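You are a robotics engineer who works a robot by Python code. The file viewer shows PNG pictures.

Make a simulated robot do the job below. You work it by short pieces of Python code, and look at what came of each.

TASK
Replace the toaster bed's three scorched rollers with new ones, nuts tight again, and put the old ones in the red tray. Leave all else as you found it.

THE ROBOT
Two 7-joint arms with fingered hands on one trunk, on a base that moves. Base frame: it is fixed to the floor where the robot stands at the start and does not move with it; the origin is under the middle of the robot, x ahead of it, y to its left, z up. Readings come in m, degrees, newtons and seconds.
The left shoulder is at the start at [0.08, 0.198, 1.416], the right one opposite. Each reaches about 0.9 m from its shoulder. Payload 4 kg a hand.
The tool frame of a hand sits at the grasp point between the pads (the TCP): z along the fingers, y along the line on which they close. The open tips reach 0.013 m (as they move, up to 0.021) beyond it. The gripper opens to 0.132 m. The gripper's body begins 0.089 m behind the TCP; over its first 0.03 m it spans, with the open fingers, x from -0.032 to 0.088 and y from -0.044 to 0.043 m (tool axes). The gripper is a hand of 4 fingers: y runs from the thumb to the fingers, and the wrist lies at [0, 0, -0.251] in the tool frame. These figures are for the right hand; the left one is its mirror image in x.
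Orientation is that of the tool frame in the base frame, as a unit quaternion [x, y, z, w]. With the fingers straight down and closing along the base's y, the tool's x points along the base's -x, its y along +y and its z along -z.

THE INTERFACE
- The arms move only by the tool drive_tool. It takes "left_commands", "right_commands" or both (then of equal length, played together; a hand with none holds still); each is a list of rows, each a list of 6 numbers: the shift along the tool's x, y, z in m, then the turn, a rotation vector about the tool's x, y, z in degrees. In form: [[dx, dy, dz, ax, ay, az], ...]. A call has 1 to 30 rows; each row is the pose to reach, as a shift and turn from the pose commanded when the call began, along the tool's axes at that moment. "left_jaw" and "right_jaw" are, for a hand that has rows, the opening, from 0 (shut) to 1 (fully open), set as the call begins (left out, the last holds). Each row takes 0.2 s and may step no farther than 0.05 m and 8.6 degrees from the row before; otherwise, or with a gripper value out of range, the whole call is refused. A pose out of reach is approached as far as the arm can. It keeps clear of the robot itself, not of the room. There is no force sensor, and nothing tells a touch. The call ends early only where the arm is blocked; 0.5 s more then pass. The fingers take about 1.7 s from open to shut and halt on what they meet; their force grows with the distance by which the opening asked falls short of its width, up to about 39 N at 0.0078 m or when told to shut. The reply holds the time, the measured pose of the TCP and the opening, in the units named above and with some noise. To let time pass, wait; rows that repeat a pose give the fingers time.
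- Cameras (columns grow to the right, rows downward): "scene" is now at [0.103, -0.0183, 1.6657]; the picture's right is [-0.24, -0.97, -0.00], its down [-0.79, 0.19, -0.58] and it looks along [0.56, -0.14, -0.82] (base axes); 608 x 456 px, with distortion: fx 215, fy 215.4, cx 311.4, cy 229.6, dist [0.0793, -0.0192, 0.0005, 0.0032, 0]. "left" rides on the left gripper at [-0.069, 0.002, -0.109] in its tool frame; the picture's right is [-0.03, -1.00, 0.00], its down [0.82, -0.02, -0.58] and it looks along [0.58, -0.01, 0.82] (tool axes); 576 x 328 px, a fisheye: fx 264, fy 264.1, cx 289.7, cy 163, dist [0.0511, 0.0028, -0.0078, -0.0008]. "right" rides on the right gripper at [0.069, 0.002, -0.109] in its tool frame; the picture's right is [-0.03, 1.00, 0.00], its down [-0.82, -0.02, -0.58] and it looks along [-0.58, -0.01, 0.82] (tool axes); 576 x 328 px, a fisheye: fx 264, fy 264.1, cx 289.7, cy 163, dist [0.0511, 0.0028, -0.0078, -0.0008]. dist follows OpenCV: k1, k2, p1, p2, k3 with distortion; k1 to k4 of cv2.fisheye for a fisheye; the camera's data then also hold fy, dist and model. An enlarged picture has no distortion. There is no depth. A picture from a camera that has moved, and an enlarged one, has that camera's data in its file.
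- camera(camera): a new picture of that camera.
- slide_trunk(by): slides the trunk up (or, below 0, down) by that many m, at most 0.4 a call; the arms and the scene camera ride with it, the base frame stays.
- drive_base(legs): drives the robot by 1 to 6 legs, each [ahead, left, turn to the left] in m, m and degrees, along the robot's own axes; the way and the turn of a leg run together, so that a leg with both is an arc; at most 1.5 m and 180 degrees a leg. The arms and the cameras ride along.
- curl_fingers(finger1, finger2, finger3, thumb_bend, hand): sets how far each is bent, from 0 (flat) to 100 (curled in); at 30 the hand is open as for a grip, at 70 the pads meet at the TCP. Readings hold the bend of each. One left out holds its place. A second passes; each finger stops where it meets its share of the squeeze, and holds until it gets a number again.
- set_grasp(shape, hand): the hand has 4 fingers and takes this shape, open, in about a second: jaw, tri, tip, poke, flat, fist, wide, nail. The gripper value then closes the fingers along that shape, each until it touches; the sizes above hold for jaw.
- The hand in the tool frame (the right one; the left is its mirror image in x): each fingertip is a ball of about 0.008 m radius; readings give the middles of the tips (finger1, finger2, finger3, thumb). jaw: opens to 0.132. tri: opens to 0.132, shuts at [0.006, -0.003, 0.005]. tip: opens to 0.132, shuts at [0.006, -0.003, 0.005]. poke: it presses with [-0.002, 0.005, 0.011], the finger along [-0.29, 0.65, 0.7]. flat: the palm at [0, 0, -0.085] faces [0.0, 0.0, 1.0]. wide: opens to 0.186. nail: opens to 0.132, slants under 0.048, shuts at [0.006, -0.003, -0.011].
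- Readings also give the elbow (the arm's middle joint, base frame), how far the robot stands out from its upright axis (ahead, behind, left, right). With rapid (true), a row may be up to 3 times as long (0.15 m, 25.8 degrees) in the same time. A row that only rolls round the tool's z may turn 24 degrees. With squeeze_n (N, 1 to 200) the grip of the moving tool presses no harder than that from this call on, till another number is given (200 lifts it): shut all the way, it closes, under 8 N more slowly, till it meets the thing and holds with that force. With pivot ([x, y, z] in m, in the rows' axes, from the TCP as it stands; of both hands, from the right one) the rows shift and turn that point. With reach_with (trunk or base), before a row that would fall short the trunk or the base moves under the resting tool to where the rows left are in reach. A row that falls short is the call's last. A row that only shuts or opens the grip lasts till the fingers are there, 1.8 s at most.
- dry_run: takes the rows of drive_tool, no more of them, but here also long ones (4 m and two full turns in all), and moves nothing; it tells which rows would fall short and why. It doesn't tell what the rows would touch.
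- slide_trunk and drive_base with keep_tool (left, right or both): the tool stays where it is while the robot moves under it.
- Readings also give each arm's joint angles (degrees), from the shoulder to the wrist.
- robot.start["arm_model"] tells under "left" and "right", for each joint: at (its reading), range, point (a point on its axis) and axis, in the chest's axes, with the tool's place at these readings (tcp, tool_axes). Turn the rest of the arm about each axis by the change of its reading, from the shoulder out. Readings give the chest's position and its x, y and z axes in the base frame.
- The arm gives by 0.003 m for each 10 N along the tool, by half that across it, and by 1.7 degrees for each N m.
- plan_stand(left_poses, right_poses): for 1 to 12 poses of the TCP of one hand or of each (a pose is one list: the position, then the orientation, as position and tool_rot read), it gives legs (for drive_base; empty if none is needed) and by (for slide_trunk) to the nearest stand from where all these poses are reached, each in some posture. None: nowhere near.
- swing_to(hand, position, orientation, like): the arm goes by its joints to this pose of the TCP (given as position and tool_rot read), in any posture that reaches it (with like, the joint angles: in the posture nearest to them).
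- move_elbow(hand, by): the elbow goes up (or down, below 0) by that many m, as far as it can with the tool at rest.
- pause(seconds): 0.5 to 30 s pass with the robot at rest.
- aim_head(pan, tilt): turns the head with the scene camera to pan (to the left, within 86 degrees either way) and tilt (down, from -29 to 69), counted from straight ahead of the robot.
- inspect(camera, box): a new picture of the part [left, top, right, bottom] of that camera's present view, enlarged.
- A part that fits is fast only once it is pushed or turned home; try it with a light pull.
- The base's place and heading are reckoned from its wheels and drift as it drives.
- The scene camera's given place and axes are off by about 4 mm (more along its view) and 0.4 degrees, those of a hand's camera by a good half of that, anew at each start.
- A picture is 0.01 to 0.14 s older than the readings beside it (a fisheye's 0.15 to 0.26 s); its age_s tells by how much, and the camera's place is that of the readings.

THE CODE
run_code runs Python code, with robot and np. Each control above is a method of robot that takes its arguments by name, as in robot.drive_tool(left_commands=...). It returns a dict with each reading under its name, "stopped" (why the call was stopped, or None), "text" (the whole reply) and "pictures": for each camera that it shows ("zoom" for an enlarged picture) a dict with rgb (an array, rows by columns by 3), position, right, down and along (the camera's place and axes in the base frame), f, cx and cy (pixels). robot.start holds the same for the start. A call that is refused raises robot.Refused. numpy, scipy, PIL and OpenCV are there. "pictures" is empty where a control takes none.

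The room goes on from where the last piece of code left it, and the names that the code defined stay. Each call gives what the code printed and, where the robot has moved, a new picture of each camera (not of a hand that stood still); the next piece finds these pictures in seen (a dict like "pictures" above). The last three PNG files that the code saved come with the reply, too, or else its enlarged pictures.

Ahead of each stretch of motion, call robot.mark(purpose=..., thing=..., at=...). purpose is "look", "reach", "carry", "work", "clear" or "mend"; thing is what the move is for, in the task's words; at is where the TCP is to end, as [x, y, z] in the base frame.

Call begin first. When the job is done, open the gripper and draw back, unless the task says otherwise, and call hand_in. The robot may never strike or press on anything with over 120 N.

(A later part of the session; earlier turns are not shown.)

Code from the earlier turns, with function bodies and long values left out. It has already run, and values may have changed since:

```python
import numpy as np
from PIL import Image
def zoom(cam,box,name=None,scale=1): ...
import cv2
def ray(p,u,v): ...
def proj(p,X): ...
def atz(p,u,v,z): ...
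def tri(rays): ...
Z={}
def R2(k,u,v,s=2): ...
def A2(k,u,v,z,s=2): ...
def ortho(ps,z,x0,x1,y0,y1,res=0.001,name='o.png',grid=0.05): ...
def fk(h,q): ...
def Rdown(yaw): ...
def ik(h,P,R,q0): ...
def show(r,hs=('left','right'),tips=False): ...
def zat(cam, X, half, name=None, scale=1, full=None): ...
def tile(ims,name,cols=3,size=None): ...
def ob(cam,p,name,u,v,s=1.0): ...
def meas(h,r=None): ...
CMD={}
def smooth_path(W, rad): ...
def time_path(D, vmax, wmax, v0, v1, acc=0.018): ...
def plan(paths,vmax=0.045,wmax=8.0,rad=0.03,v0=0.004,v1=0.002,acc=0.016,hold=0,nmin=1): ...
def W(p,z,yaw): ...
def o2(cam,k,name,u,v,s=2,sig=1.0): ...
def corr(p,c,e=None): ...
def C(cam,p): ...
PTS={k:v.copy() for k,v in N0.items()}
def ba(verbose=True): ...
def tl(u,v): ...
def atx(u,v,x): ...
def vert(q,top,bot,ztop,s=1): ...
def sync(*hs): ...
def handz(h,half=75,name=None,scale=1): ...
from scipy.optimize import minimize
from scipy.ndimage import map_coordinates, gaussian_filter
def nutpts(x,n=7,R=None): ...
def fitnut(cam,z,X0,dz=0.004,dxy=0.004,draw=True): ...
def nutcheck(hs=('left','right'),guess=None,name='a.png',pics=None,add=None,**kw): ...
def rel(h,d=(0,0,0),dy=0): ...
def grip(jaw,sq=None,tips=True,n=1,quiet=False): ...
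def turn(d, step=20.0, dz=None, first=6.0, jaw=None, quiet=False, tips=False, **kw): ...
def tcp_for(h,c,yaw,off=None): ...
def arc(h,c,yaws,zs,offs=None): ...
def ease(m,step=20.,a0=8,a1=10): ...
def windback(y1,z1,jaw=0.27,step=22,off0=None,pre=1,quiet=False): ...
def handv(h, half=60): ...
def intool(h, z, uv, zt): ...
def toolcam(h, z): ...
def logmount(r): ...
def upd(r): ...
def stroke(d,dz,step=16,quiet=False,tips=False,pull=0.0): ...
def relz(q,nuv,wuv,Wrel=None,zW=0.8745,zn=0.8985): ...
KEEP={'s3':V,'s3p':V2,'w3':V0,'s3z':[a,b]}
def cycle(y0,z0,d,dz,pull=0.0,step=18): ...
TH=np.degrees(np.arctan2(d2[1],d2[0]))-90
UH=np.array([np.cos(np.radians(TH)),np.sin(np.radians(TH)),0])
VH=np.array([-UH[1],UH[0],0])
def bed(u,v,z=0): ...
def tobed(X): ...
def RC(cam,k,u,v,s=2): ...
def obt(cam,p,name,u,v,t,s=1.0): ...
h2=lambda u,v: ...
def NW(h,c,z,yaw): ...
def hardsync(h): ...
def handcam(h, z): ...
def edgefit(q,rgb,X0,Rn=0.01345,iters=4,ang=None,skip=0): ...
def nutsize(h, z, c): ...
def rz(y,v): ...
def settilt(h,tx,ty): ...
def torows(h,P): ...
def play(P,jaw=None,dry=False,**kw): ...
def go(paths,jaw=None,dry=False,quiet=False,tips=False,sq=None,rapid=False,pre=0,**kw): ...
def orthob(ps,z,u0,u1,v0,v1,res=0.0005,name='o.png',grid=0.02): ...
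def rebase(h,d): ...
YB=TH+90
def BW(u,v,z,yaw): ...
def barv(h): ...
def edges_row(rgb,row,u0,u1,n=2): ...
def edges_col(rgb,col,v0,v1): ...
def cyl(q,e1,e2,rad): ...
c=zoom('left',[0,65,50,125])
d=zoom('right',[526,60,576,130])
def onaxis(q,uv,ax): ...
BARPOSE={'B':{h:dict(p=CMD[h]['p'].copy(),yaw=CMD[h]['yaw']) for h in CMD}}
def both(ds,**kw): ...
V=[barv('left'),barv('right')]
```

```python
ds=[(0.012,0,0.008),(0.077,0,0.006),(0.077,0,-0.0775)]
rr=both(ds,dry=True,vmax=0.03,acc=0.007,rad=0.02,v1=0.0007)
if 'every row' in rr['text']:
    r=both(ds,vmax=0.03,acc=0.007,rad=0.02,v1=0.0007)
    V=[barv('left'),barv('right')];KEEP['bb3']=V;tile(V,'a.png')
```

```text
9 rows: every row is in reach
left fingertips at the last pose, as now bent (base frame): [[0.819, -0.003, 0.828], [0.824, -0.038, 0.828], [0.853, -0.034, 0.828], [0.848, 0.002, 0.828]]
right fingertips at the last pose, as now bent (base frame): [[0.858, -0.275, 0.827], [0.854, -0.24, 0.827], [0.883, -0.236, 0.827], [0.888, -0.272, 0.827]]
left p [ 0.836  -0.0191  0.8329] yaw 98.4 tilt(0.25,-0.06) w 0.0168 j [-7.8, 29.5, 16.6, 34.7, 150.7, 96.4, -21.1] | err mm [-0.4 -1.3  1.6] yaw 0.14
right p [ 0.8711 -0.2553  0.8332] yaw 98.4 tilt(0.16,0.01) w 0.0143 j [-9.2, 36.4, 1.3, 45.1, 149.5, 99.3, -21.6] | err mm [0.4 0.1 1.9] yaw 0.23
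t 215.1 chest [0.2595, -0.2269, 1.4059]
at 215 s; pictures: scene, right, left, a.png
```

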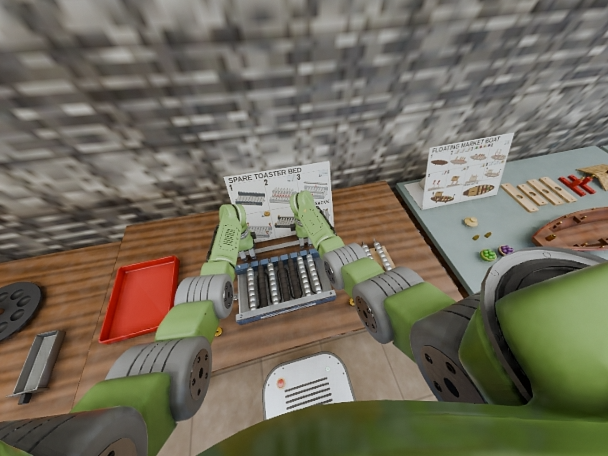

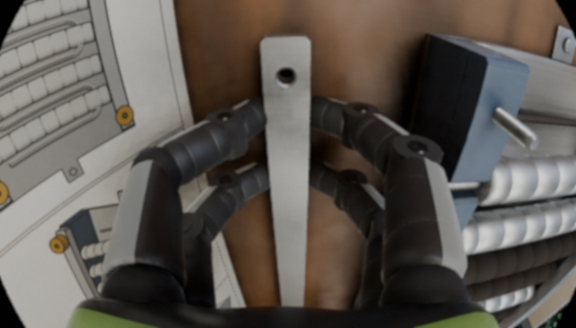

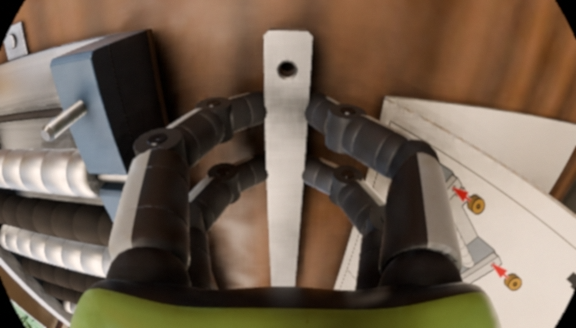

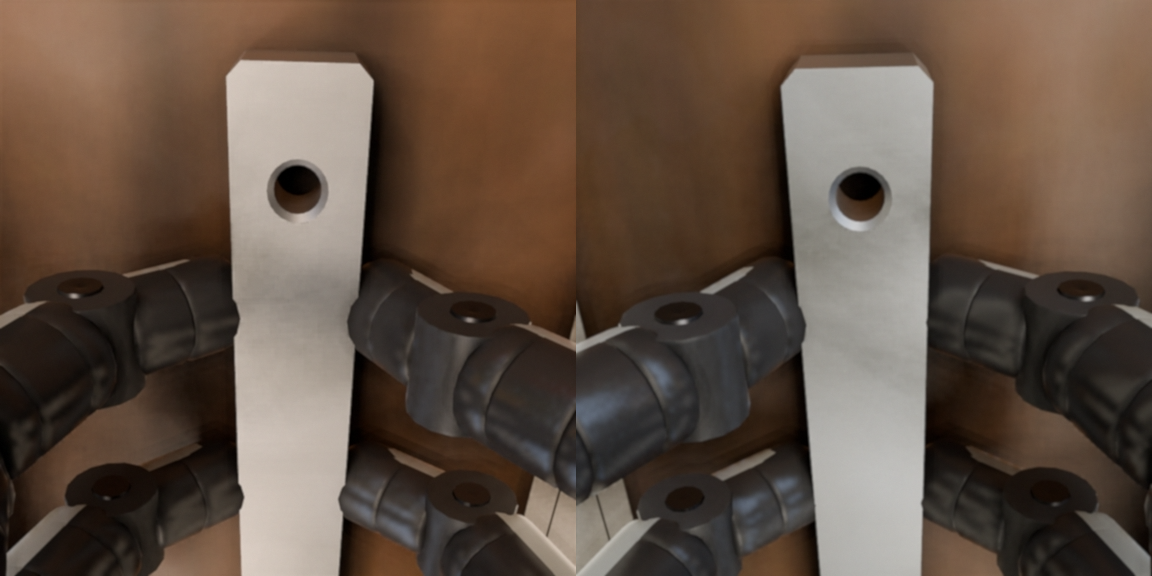

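```python
BARPOSE['Bt']={h:dict(p=CMD[h]['p'].copy(),yaw=CMD[h]['yaw']) for h in CMD}
paths={h:[rel(h,(0,0,0.095)),BW(-0.095,v,0.922,YB),BW(-0.095,v,0.8808,YB)] for h,v in(('left',0.12),('right',-0.12))}
kw=dict(vmax=0.045,acc=0.010,rad=0.028,v1=0.0008,pre=2)
rr=go(paths,dry=True,**kw)
robot.mark(purpose='reach',thing='front bar',at=[float(x) for x in bed(-0.095,-0.12,0.881)])
r=go(paths,jaw={'left':0.22,'right':0.22},**kw)
V=[barv('left'),barv('right')];KEEP['fb0']=V;tile(V,'a.png')
```

```text
15 rows: every row is in reach
left fingertips at the last pose, as now bent (base frame): [[0.555, -0.041, 0.876], [0.56, -0.077, 0.876], [0.588, -0.073, 0.877], [0.583, -0.037, 0.877]]
right fingertips at the last pose, as now bent (base frame): [[0.595, -0.313, 0.876], [0.59, -0.278, 0.876], [0.618, -0.273, 0.876], [0.623, -0.31, 0.876]]
left p [ 0.5728 -0.0567  0.8813] yaw 98.4 tilt(0.25,-0.06) w 0.0283 j [-15.7, -40.4, 51.1, 88.4, 137.6, 122.4, -26.3] | err mm [ 0.6 -0.7  0.5] yaw 0.23
right p [ 0.6065 -0.2927  0.8842] yaw 98.3 tilt(0.00,-0.00) w 0.0289 j [-18.1, -22.6, 21.4, 107.7, 129.4, 135.3, -32.7] | err mm [0.  0.8 3.4] yaw 0.06
t 220.1 chest [0.2573, -0.2272, 1.4069]
at 220 s; pictures: scene, right, left, a.png
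```

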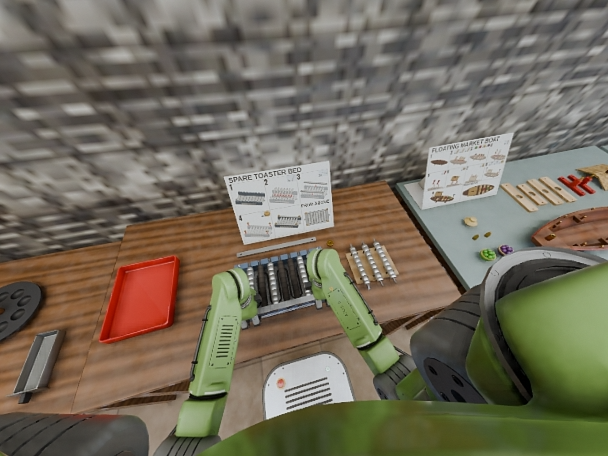

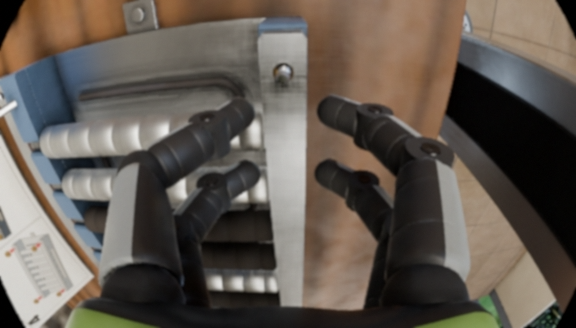

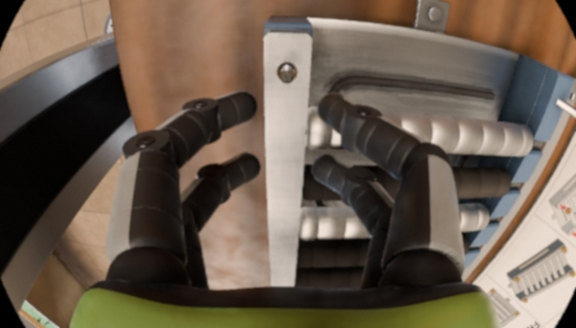

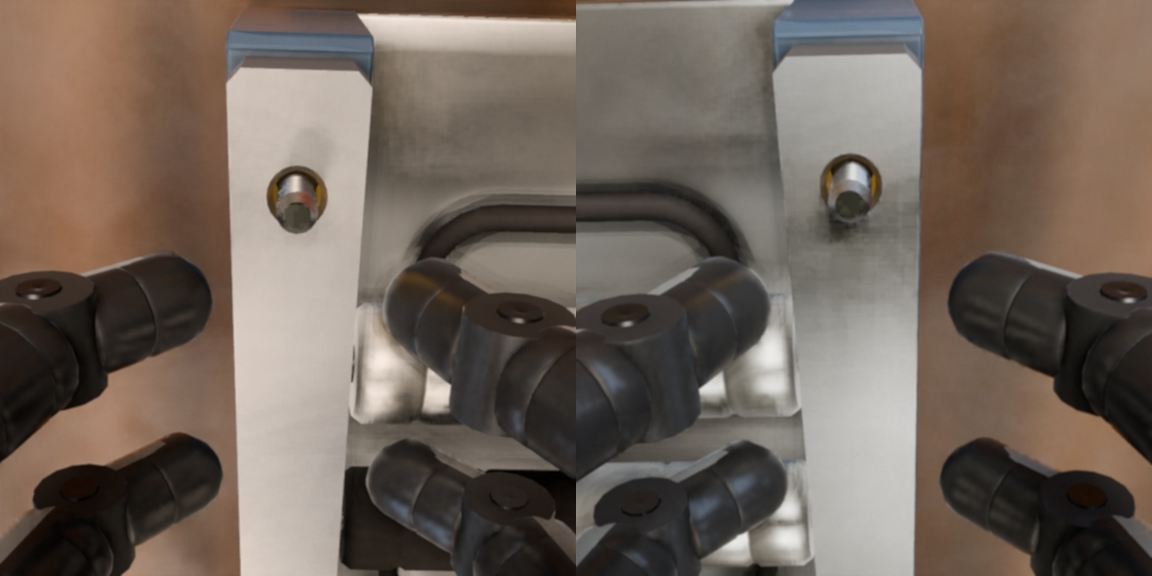

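```python
r=go({'left':[rel('left',(0,0,-0.0005))],'right':[rel('right',0.001*UH+[0,0,-0.0022])]},vmax=0.004,quiet=True)
r=grip({'left':0,'right':0},sq=25)
V=[barv('left'),barv('right')];KEEP['fb1']=V
BARPOSE['F']={h:dict(p=CMD[h]['p'].copy(),yaw=CMD[h]['yaw']) for h in CMD}
robot.mark(purpose='carry',thing='front bar',at=[float(x) for x in bed(-0.175,-0.12,0.8315)])
r=both([(0,0,0.028)],vmax=0.012,v0=0.002,acc=0.003)
V2=[barv('left'),barv('right')];KEEP['fb2']=V2;tile(V+V2,'a.png',2)
ds=[(-0.012,0,0.006),(-0.078,0,0.004),(-0.078,0,-0.077)]
rr=both(ds,dry=True,vmax=0.03,acc=0.007,rad=0.02,v1=0.0007)
```

```text
left p [ 0.5731 -0.0569  0.8793] yaw 98.4 tilt(0.25,-0.06) w 0.0151 j [-15.8, -40.2, 50.9, 88.2, 137.7, 122.2, -26.0] | err mm [ 0.9 -0.9 -1. ] yaw 0.23
    tips [[-0.0175, 0.015, 0.0057], [0.0181, 0.0156, 0.0049], [0.0178, -0.0132, 0.0049], [-0.017, -0.0146, 0.0049]] bend [66.0, 66.0, 67.0, 65.0]
right p [ 0.6074 -0.292   0.8787] yaw 98.3 tilt(-0.16,-0.01) w 0.0158 j [-18.1, -22.4, 20.9, 107.5, 130.0, 134.6, -32.2] | err mm [-0.   1.4  0.1] yaw 0.06
    tips [[0.0176, 0.016, 0.0047], [-0.0179, 0.0159, 0.0055], [-0.019, -0.0137, 0.0048], [0.0192, -0.0138, 0.0057]] bend [66.0, 66.0, 66.0, 65.0]
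t 221.8 chest [0.2573, -0.2272, 1.4068]
left p [ 0.573  -0.0573  0.908 ] yaw 98.5 tilt(0.32,0.02) w 0.0152 j [-16.0, -42.7, 55.4, 90.0, 134.1, 128.1, -29.4] | err mm [ 0.8 -1.3 -0.3] yaw 0.30
right p [ 0.6075 -0.2929  0.9071] yaw 98.4 tilt(-0.17,0.15) w 0.0160 j [-17.9, -24.3, 26.2, 108.4, 124.1, 142.8, -38.4] | err mm [0.1 0.5 0.5] yaw 0.14
t 223.2 chest [0.2576, -0.2271, 1.4069]
9 rows: every row is in reach
left fingertips at the last pose, as now bent (base frame): [[0.478, -0.052, 0.825], [0.483, -0.088, 0.825], [0.512, -0.084, 0.826], [0.506, -0.048, 0.827]]
right fingertips at the last pose, as now bent (base frame): [[0.517, -0.324, 0.825], [0.512, -0.289, 0.826], [0.542, -0.284, 0.825], [0.547, -0.32, 0.826]]
at 223 s; pictures: scene, right, left, a.png
```

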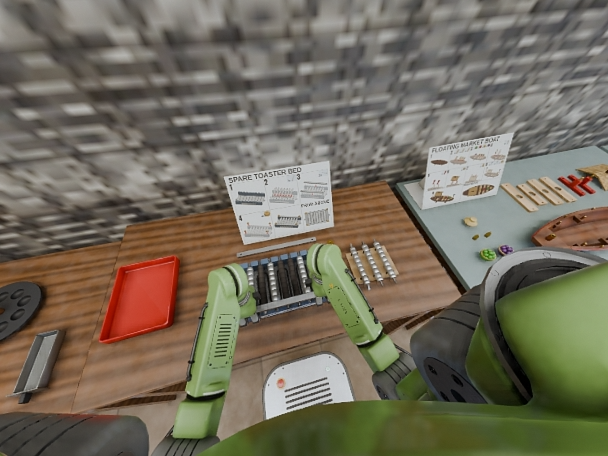

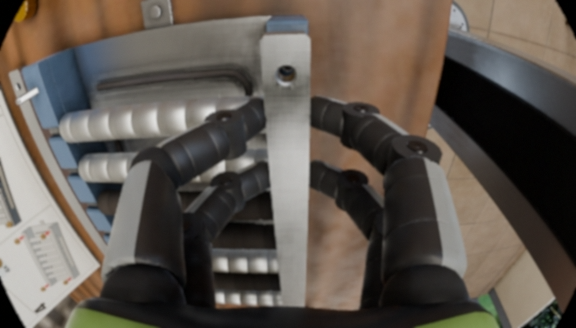

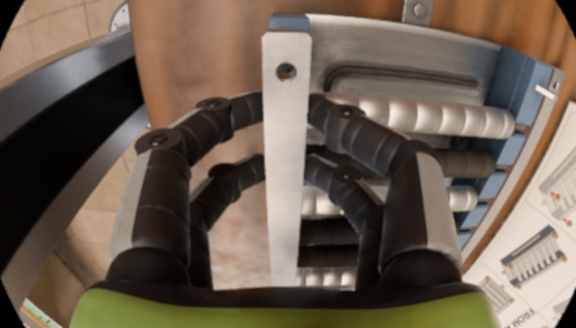

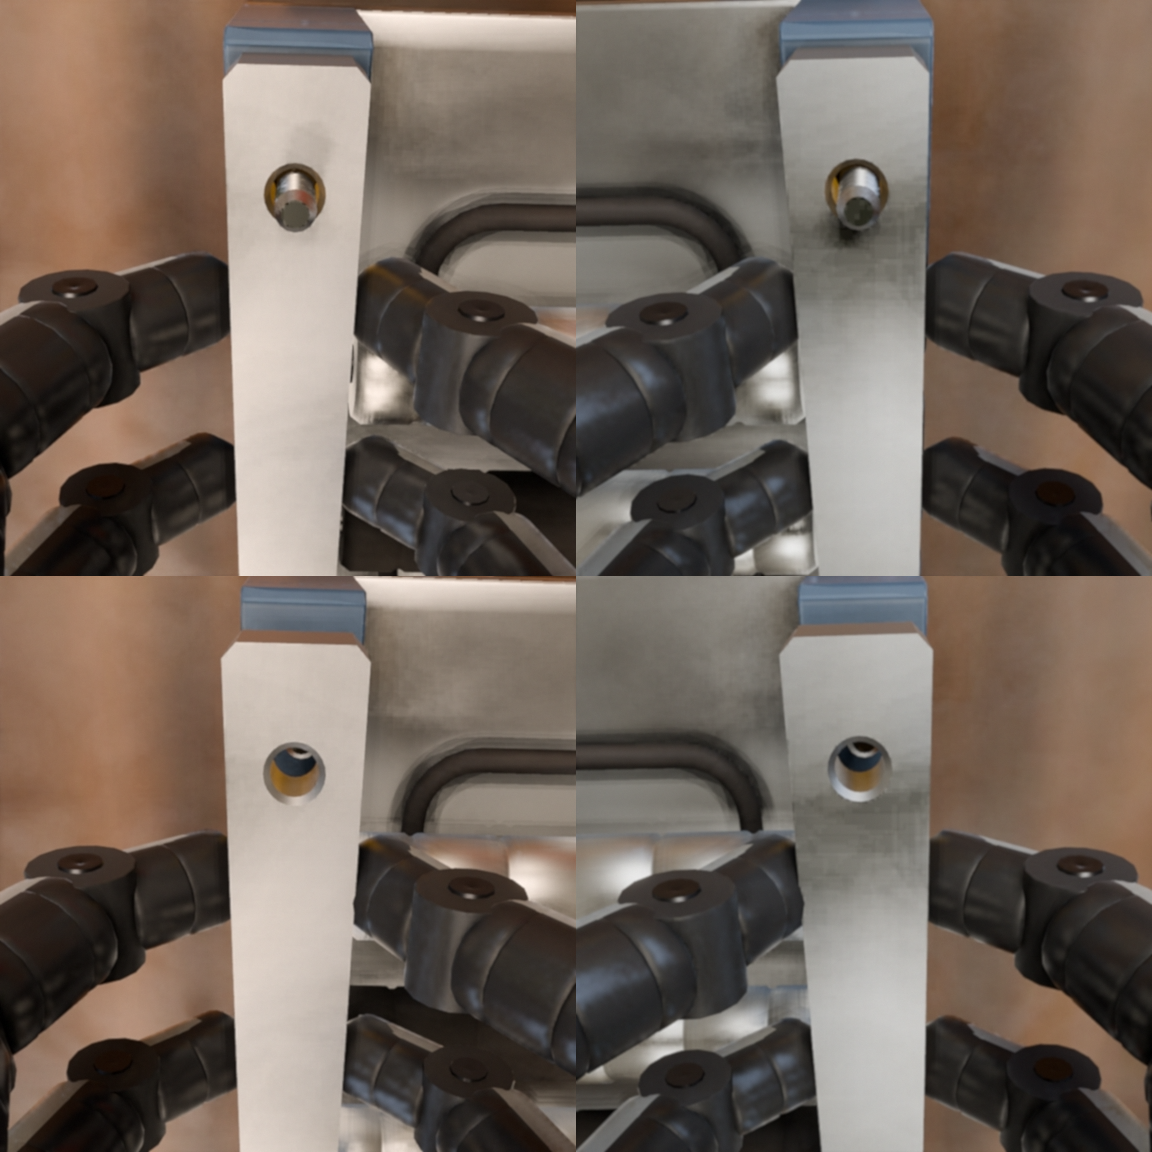

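```python
ds=[(-0.012,0,0.005),(-0.078,0,0.002),(-0.078,0,-0.077)]
r=both(ds,vmax=0.026,acc=0.006,rad=0.02,v1=0.0007)
V=[barv('left'),barv('right')];KEEP['fb3']=V;tile(V,'a.png')
BARPOSE['Ft']={h:dict(p=CMD[h]['p'].copy(),yaw=CMD[h]['yaw']) for h in CMD}
```

```text
left p [ 0.4936 -0.0681  0.8335] yaw 98.5 tilt(0.32,0.02) w 0.0154 j [-22.3, -47.8, 39.5, 97.9, 145.0, 108.7, -12.2] | err mm [-1.4 -1.   2.2] yaw 0.30
right p [ 0.5304 -0.3047  0.834 ] yaw 98.4 tilt(0.33,-0.14) w 0.0157 j [-24.9, -30.7, 11.3, 114.7, 140.6, 117.1, -14.7] | err mm [ 0.2 -0.2  4.4] yaw 0.14
t 225.5 chest [0.2536, -0.2293, 1.4062]
at 225 s; pictures: scene, right, left, a.png
```

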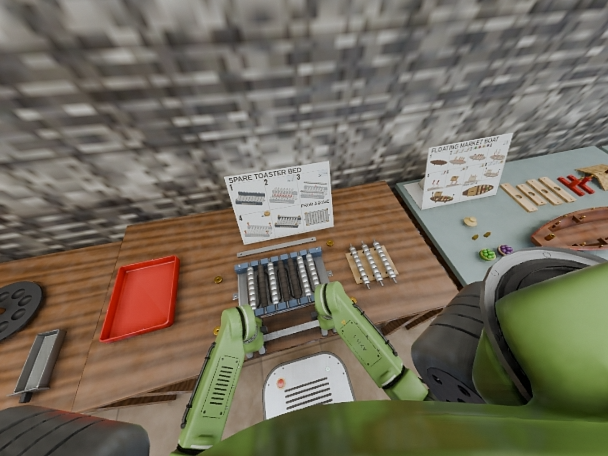

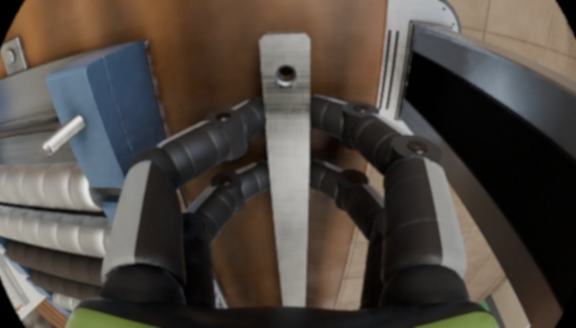

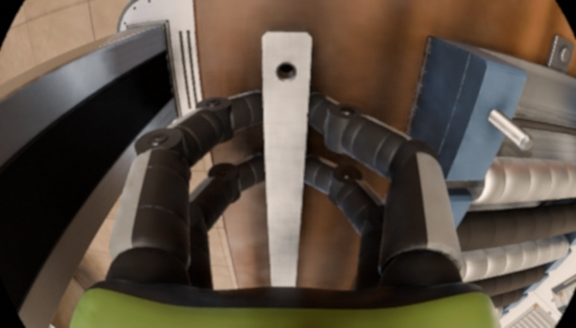

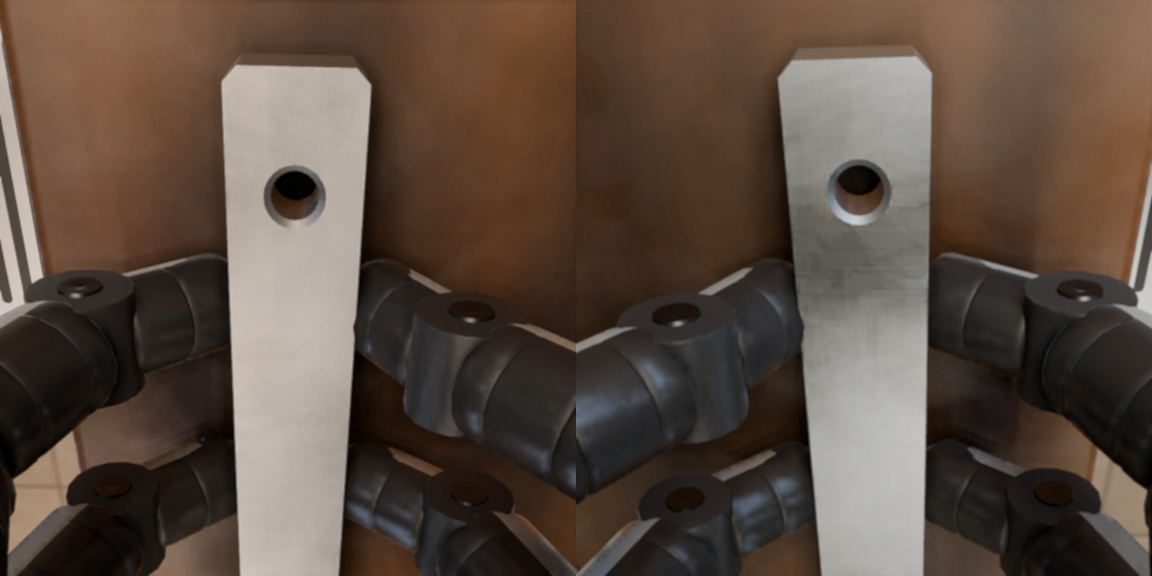

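```python
ZT=0.820
q=toolcam('left',V[0])
def tri2(q,a,b,dx):
    o1,d1=ray(q,*a);o2,d2=ray(q,*b);return tri([(o1,d1),(o2+[dx,0,0],d2)])
print('DIP near+ on x=-.025',atz(dict(q,position=q['position'][[2,1,0]],right=q['right'][[2,1,0]],down=q['down'][[2,1,0]],along=q['along'][[2,1,0]]),80,288,-.0265))
def onx(q,uv,x):
    o,d=ray(q,*uv);return o+d*(x-o[0])/d[0]
for uv,x in(((80,287),-.0275),((471,311),-.0275),((112,485),.0085),((469,491),.0085)): print(onx(q,uv,x)*1000)
print(tri2(q,(80,287),(112,485),-.036))
print('disc radius',np.linalg.norm(onx(q,(27,292),-.0265)-onx(q,(133,290),-.0265))/2,np.linalg.norm(onx(q,(68,488),.0095)-onx(q,(160,492),.0095))/2)
Z['x1']=zoom('scene',[335,232,410,295]);Z['x2']=zoom('scene',[228,240,338,320]);Z['x3']=zoom('scene',[90,245,200,355])
orthob([C('scene',Z['x1'])],0.842,-0.14,0.14,-0.5,-0.25,0.0003,'a.png')
orthob([C('scene',Z['x2'])],0.8685,-0.13,0.13,-0.2,0.2,0.0003,'b.png')
orthob([C('scene',Z['x3'])],0.822,-0.15,0.3,0.33,0.72,0.0006,'c.png',0.04);
```

```text
DIP near+ on x=-.025 [-0.0091  0.0321 -0.0265]
[-27.5     31.4654 -11.1333]
[-27.5    -23.2366 -16.268 ]
[ 8.5    31.6268 -9.8686]
[  8.5    -29.676   -9.4539]
(array([-0.0264,  0.0322, -0.0085]), [0.00010980147702761266, 0.00010980147702761336])
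disc radius 0.007428122357179509 0.007939093365780367
at 225 s; pictures: a.png, b.png, c.png
```

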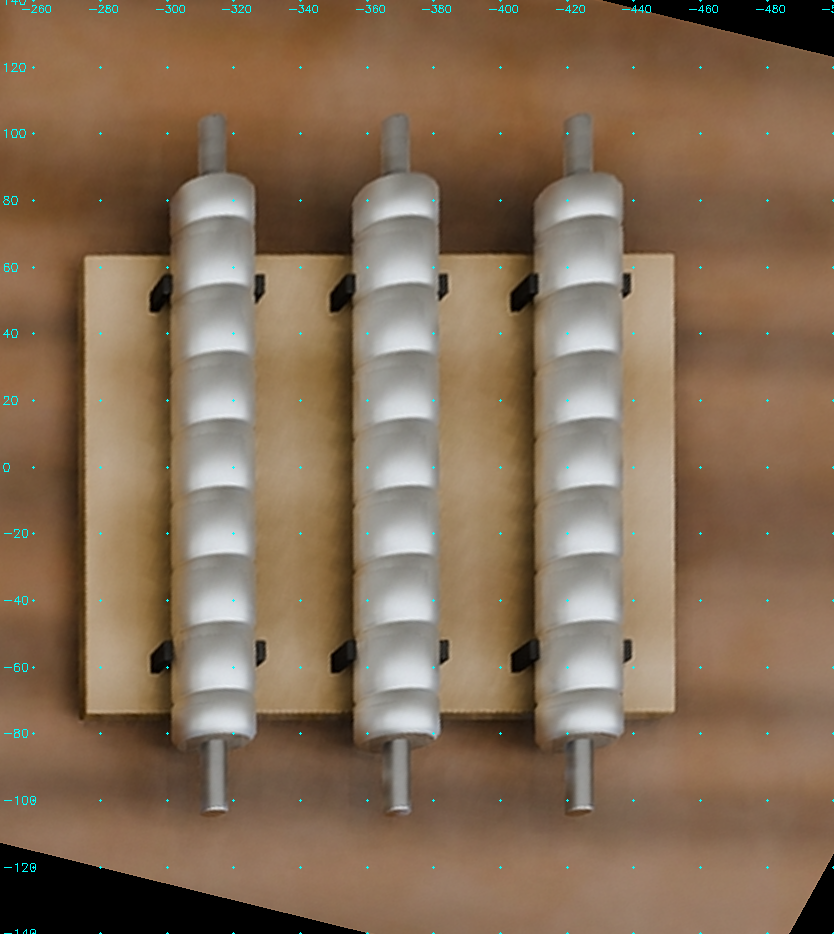

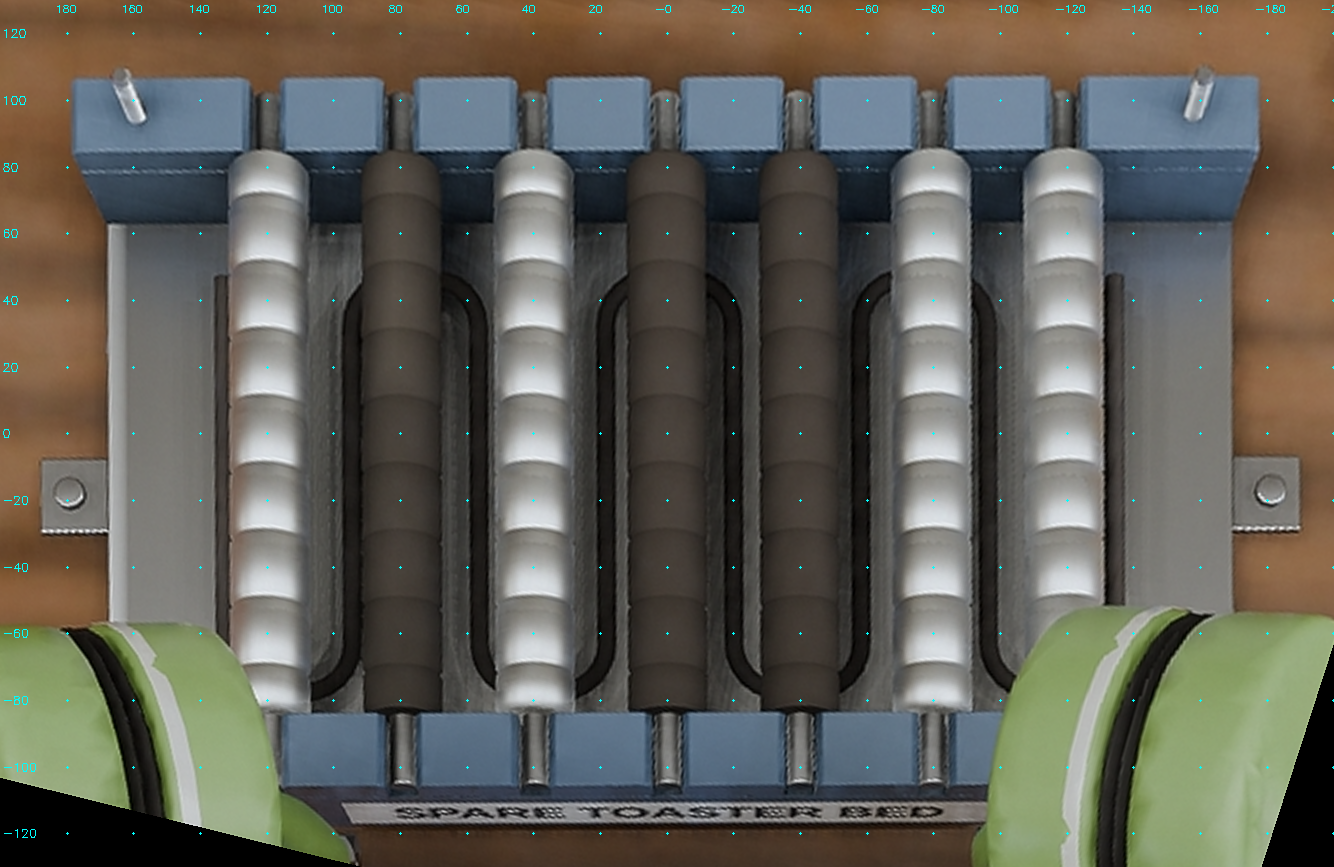

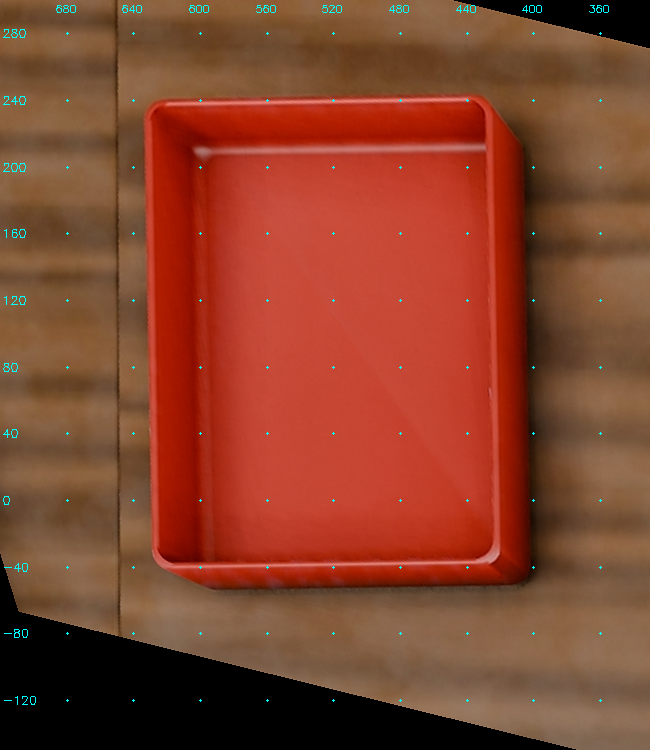

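```python
r=go({'left':[rel('left',(0,0,0.002))],'right':[rel('right',(0,0,0.0035))]},vmax=0.004,quiet=True)
BARPOSE['Ft']={h:dict(p=CMD[h]['p'].copy(),yaw=CMD[h]['yaw']) for h in CMD}
YL=TH+180;YR=TH
NEWV=[-0.3135,-0.3685,-0.4235]
paths={'left':[rel('left',(0,0,0.085)),BW(-0.02,0.083,0.918,YL-8),BW(0,0.08,0.893,YL)],
       'right':[rel('right',(0,0,0.085)),BW(-0.02,NEWV[0]+0.01,0.915,YR+8),BW(0.001,NEWV[0],0.876,YR)]}
kw=dict(vmax=0.045,acc=0.012,rad=0.025,v1=0.001,pre=2)
rr=go(paths,dry=True,**kw)
robot.mark(purpose='reach',thing='scorched roller and new roller',at=[float(x) for x in bed(0,0.08,0.893)])
r=go(paths,jaw={'left':0.22,'right':0.26},**kw)
def rolv(h): return zoom(h,{'left':[135,0,435,300],'right':[138,4,438,304]}[h])
V=[rolv('left'),rolv('right')];KEEP['r0']=V
Image.fromarray(V[0]['rgb']).resize((1152,1152),Image.BICUBIC).save('a.png');Image.fromarray(V[1]['rgb']).resize((1152,1152),Image.BICUBIC).save('b.png')
```

```text
19 rows: every row is in reach
left fingertips at the last pose, as now bent (base frame): [[0.656, -0.1, 0.888], [0.692, -0.095, 0.888], [0.688, -0.066, 0.888], [0.652, -0.071, 0.889]]
right fingertips at the last pose, as now bent (base frame): [[0.709, -0.459, 0.871], [0.745, -0.453, 0.872], [0.749, -0.482, 0.871], [0.713, -0.488, 0.872]]
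left p [ 0.6726 -0.0839  0.8926] yaw -171.7 tilt(0.33,0.14) w 0.0296 j [-17.9, -12.1, 34.7, 82.4, 131.4, 132.1, 59.6] | err mm [ 0.7 -1.9 -0.4] yaw 0.05
right p [ 0.7304 -0.4696  0.8762] yaw 8.1 tilt(0.00,0.00) w 0.0354 j [17.1, -0.4, 11.5, 94.5, 130.4, 133.8, 23.2] | err mm [1.3 1.7 0.2] yaw -0.06
t 231.2 chest [0.2593, -0.2291, 1.4063]
at 231 s; pictures: scene, right, left, a.png, b.png
```

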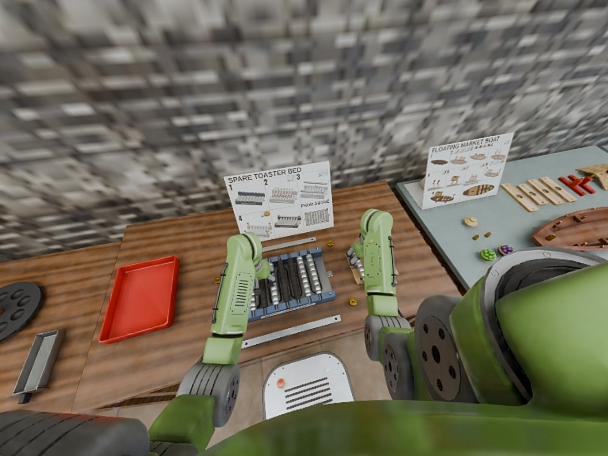

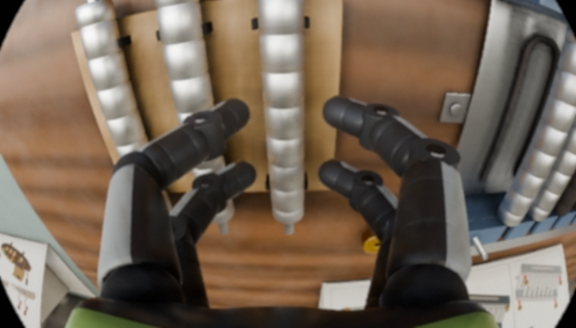

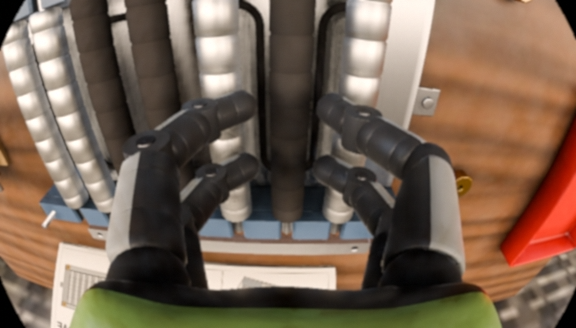

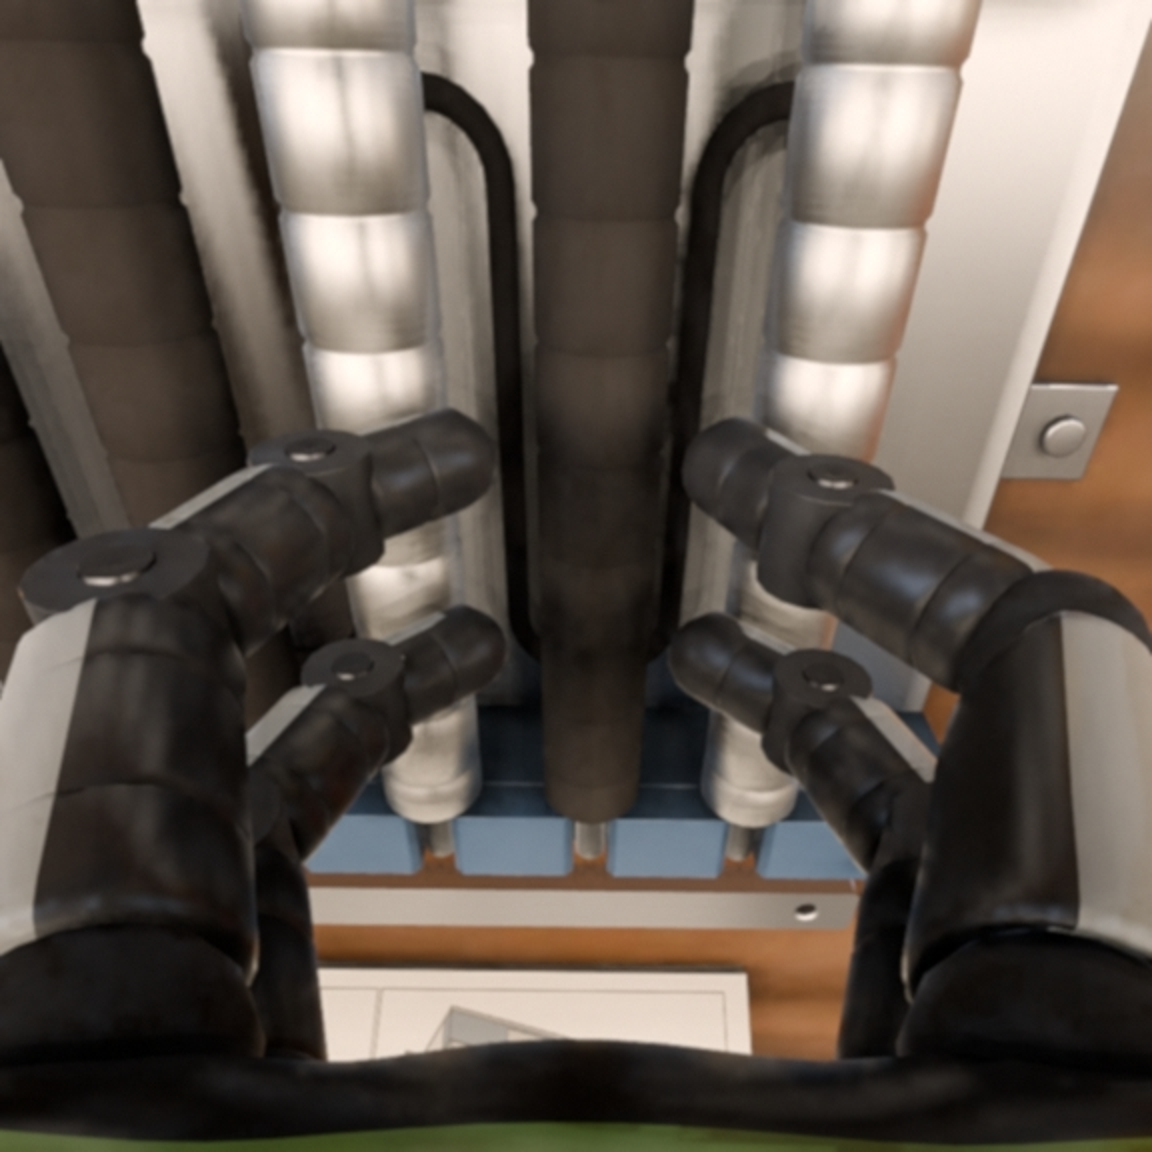

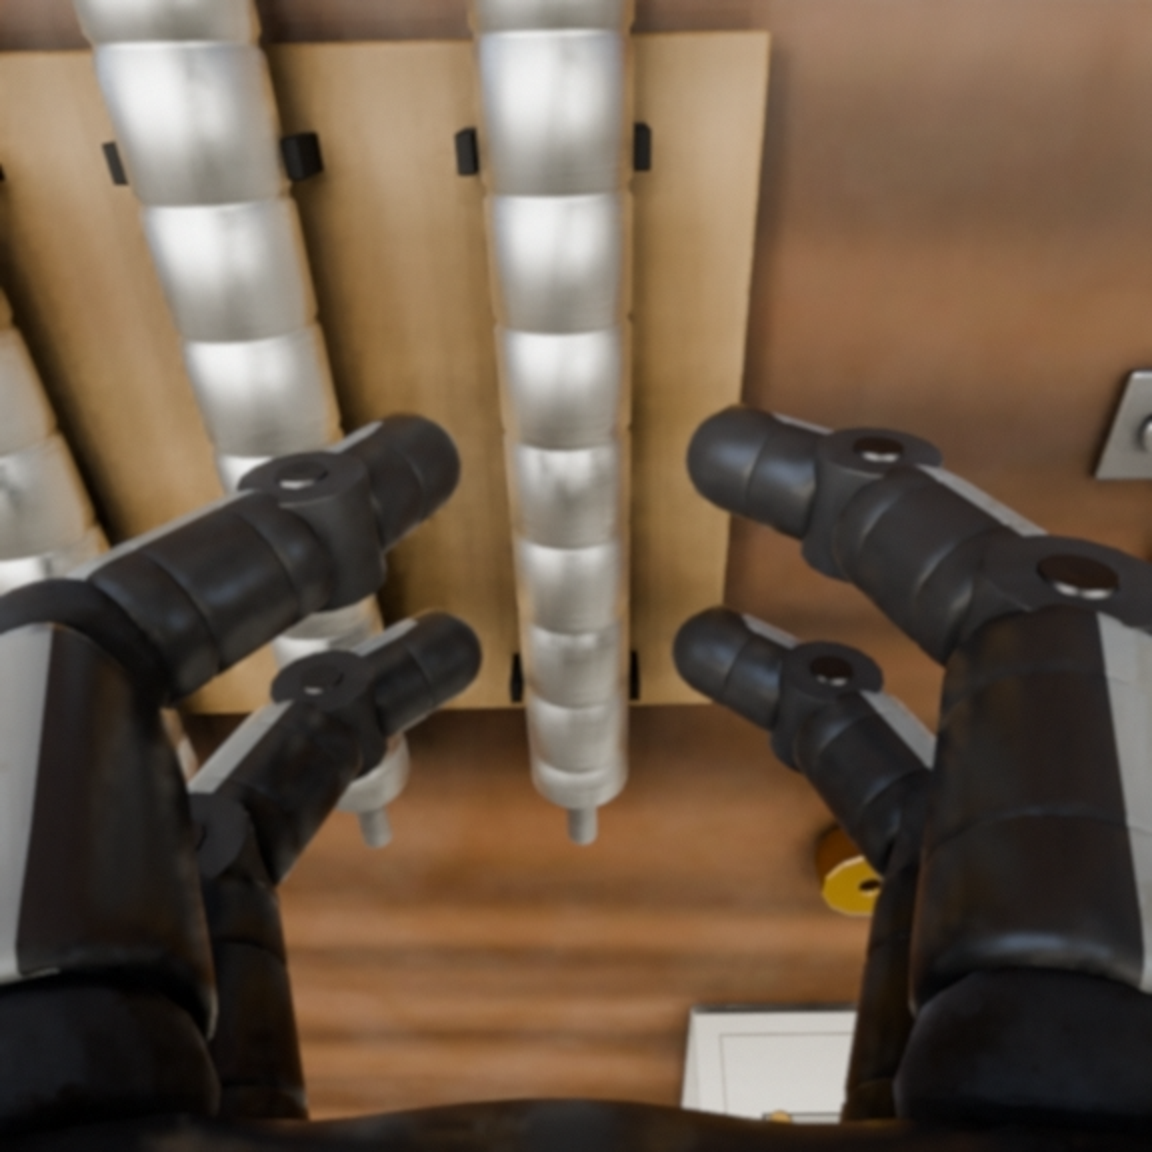

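```python
def cylsil(q,p0,dirv,R,ts):
    # silhouette points (two sides) of a cylinder
    dirv=dirv/np.linalg.norm(dirv);w=q['position']-p0;w=w-dirv*(w@dirv);D=np.linalg.norm(w);e1=w/D;e2=np.cross(dirv,e1);c=R/D;s=np.sqrt(1-c*c)
    ax=p0+np.outer(ts,dirv);return [ax+R*(c*e1+sg*s*e2) for sg in(1,-1)]
def gradmaps(rgb,s=1.0):
    lab=cv2.cvtColor(rgb,cv2.COLOR_RGB2LAB).astype(float)
    return [(gaussian_filter(lab[...,k],s,order=(0,1)),gaussian_filter(lab[...,k],s,order=(1,0))) for k in(0,1,2)]
def linescore(G,uv,w=(1,2,3)):
    t=np.gradient(uv,axis=0);n=np.stack([t[:,1],-t[:,0]],1);n/=np.linalg.norm(n,axis=1)[:,None];s=0
    for (gx,gy),k in zip(G,w): s=s+(k*(map_coordinates(gx,uv.T[::-1],order=1)*n[:,0]+map_coordinates(gy,uv.T[::-1],order=1)*n[:,1]))**2
    return np.mean(s**.25)
def fitcyl(q,rgb,x0,offs=(0,),ts=np.linspace(-.075,.075,80),R=0.012,rng=(0.003,0.02,0.005),fixz=False,tsl=None):
    # x = y0, slope, z ; axis along the frame's x
    G=gradmaps(rgb,1.0);Gc=gradmaps(rgb,2.0)
    def sil(x): return [proj(q,S) for k,o in enumerate(offs) for S in cylsil(q,np.array([0,x[0]+o,x[2]]),np.array([1,x[1],0]),R,ts if tsl is None else tsl[k])]
    def sc(x,G): return -np.mean([linescore(G,uv) for uv in sil(x)])
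    r_=np.random.default_rng(0);rng=np.array(rng)*[1,1,0 if fixz else 1];x0=np.array(x0,float)
    cs=sorted([(sc(x,Gc),tuple(x)) for x in x0+r_.uniform(-1,1,(500,3))*rng])[:4];best=None;s_=np.array([.001,.01,0 if fixz else .002])
    for _,x in cs:
        x=np.array(x);r=minimize(lambda y:sc(x+y*s_,G),np.zeros(3),method='Nelder-Mead',options=dict(initial_simplex=np.r_[np.zeros((1,3)),np.eye(3)*.4],xatol=.01,fatol=1e-4))
        if best is None or r.fun<best[0]: best=(r.fun,x+r.x*s_)
    x=best[1];im=cv2.resize(rgb,None,fx=2,fy=2,interpolation=cv2.INTER_CUBIC)
    for uv in sil(x):
        for u,v in uv[::2]: cv2.circle(im,(int(round(2*u+.5)),int(round(2*v+.5))),1,(0,255,0),-1)
    print('cyl y %.1f mm, yaw %.2f deg, z %.1f mm, score %.2f'%(x[0]*1000,np.degrees(x[1]),x[2]*1000,-best[0]))
    return x,im
qL=handcam('left',V[0]);qR=handcam('right',V[1])
xL,imL=fitcyl(qL,V[0]['rgb'],(0,0,-.033),offs=(0,.04,-.04),tsl=[np.linspace(-.07,.068,70),np.linspace(.012,.068,40),np.linspace(.012,.068,40)])
xR,imR=fitcyl(qR,V[1]['rgb'],(0,0,-.034),offs=(0,-.055),tsl=[np.linspace(-.068,.07,70),np.linspace(-.068,-.012,40)])
for q,x,gs in((qL,xL,[(332,49),(353,213),(370,351)]),(qL,xL,[(610,55),(606,219),(603,355)]),(qR,xR,[(552,30),(557,195),(562,332),(566,448),(569,546),(572,632),(575,706),(578,771)])):
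    g=np.array([atz(q,*h2(*uv),x[2]+.0115)[0] for uv in gs])*1000;print(np.round(g,1),np.round(np.diff(g),1))
tile([imL[:900,200:1000],imR[:900,:800]],'a.png')
```

```text
cyl y -0.7 mm, yaw 0.14 deg, z -33.6 mm, score 3.25
cyl y -1.9 mm, yaw 0.10 deg, z -36.8 mm, score 3.95
[70.2 50.5 30.5] [-19.7 -20.1]
[70.5 50.7 30.8] [-19.8 -19.9]
[-71.1 -51.3 -31.4 -11.4   8.4  28.7  48.7  68.7] [19.8 19.9 20.  19.9 20.2 20.  20. ]
at 231 s; pictures: a.png
```

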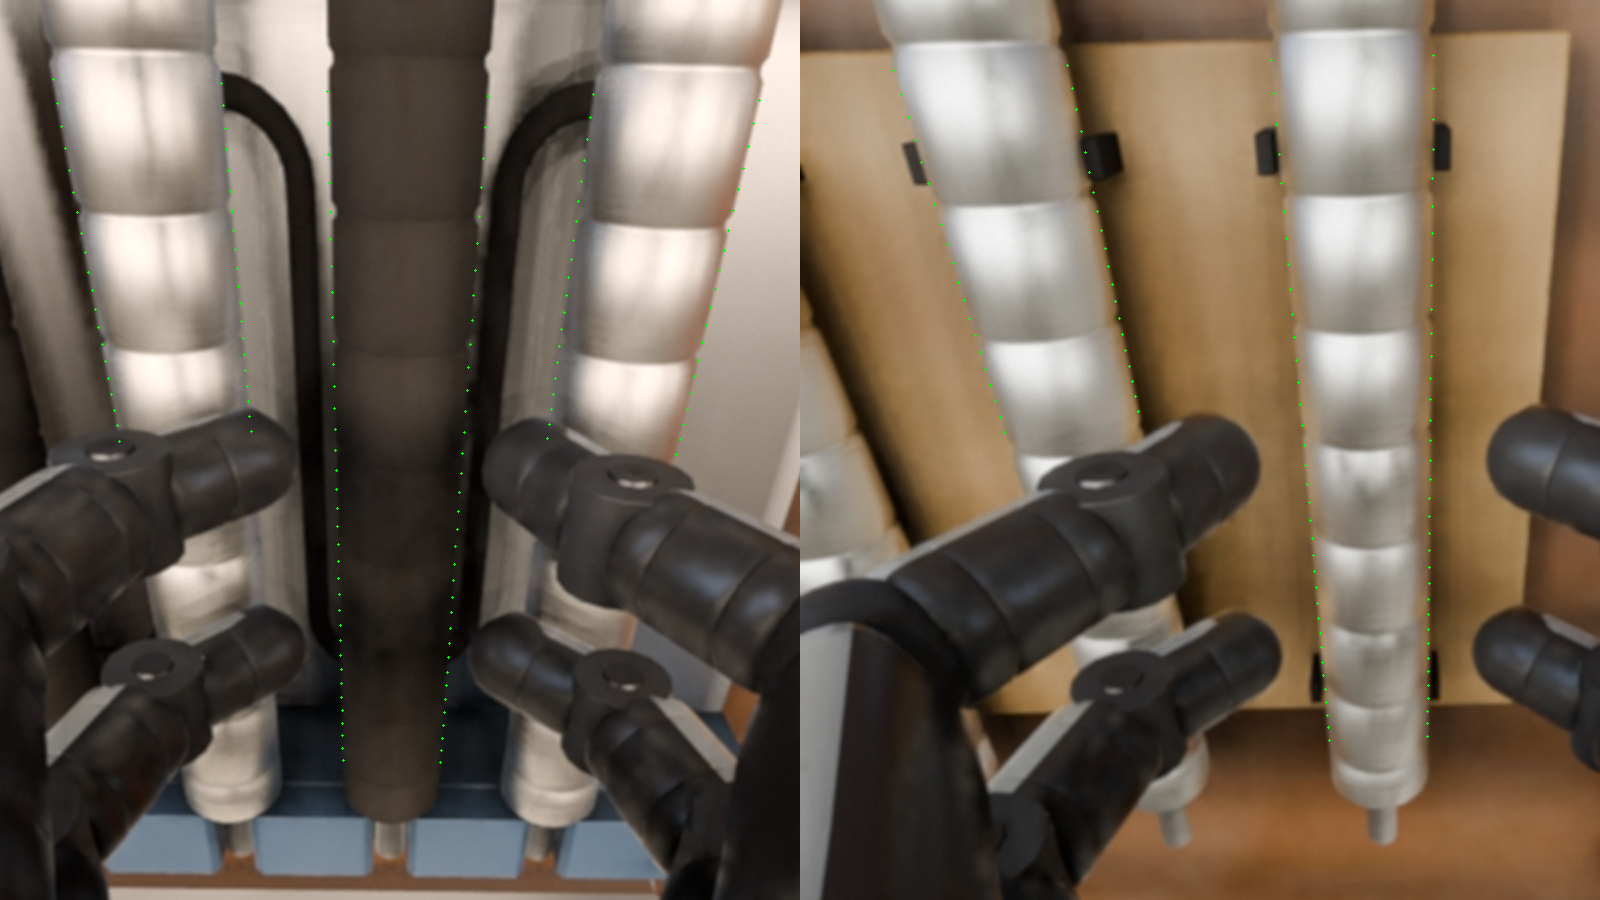

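```python
YC={}
for h,q,a,b in(('left',qL,(588.5,462),(586.5,654)),('right',qR,(573.5,462),(577.5,654))):
    A=atz(q,*h2(*a),-.005);B=atz(q,*h2(*b),-.005);print(h,A*1000,B*1000);YC[h]=(A[1]+B[1])/2
def hrel(h,dx,dy,dz,dyaw=0):
    d=rz(CMD[h]['yaw'],(dx,dy));return rel(h,(d[0],d[1],dz),dyaw)
paths={'left':[hrel('left',.0005,xL[0]-YC['left'],-0.008),hrel('left',.0005,xL[0]-YC['left'],xL[2]+0.011)],
       'right':[hrel('right',-.0013,xR[0]-YC['right'],-0.008),hrel('right',-.0013,xR[0]-YC['right'],xR[2]+0.0105)]}
robot.mark(purpose='reach',thing='scorched roller and new roller',at=[float(x) for x in paths['left'][-1][:3]])
r=go(paths,jaw={'left':0.16,'right':0.22},vmax=0.008,acc=0.003,rad=0.004,v1=0.0008,tips=True)
V=[rolv('left'),rolv('right')];KEEP['r1']=V;tile(V,'a.png')
```

```text
left [19.4246  1.0649 -5.    ] [-17.2151   0.7788  -5.    ]
right [-17.7709  -0.0192  -5.    ] [18.8311 -0.3934 -5.    ]
left p [ 0.672  -0.0807  0.8729] yaw -171.9 tilt(0.57,0.04) w 0.0220 j [-17.5, -10.9, 31.1, 81.7, 135.1, 126.6, 62.7] | err mm [ 0.8 -0.3  2.5] yaw -0.06
    tips [[-0.0178, 0.0177, 0.0043], [0.0172, 0.0192, 0.0049], [0.0188, -0.0169, 0.0041], [-0.0176, -0.0193, 0.005]] bend [64.0, 64.0, 65.0, 64.0]
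right p [ 0.7272 -0.4736  0.8505] yaw 8.4 tilt(-0.11,-0.01) w 0.0289 j [17.4, 0.5, 8.4, 92.4, 135.1, 126.5, 27.6] | err mm [-0.9 -0.4  0.8] yaw 0.16
    tips [[0.0171, 0.0219, 0.0053], [-0.0182, 0.0216, 0.0052], [-0.018, -0.0223, 0.0054], [0.0189, -0.0218, 0.0053]] bend [62.0, 62.0, 61.0, 61.0]
t 232.7 chest [0.2581, -0.2283, 1.4057]
at 233 s; pictures: scene, right, left, a.png
```

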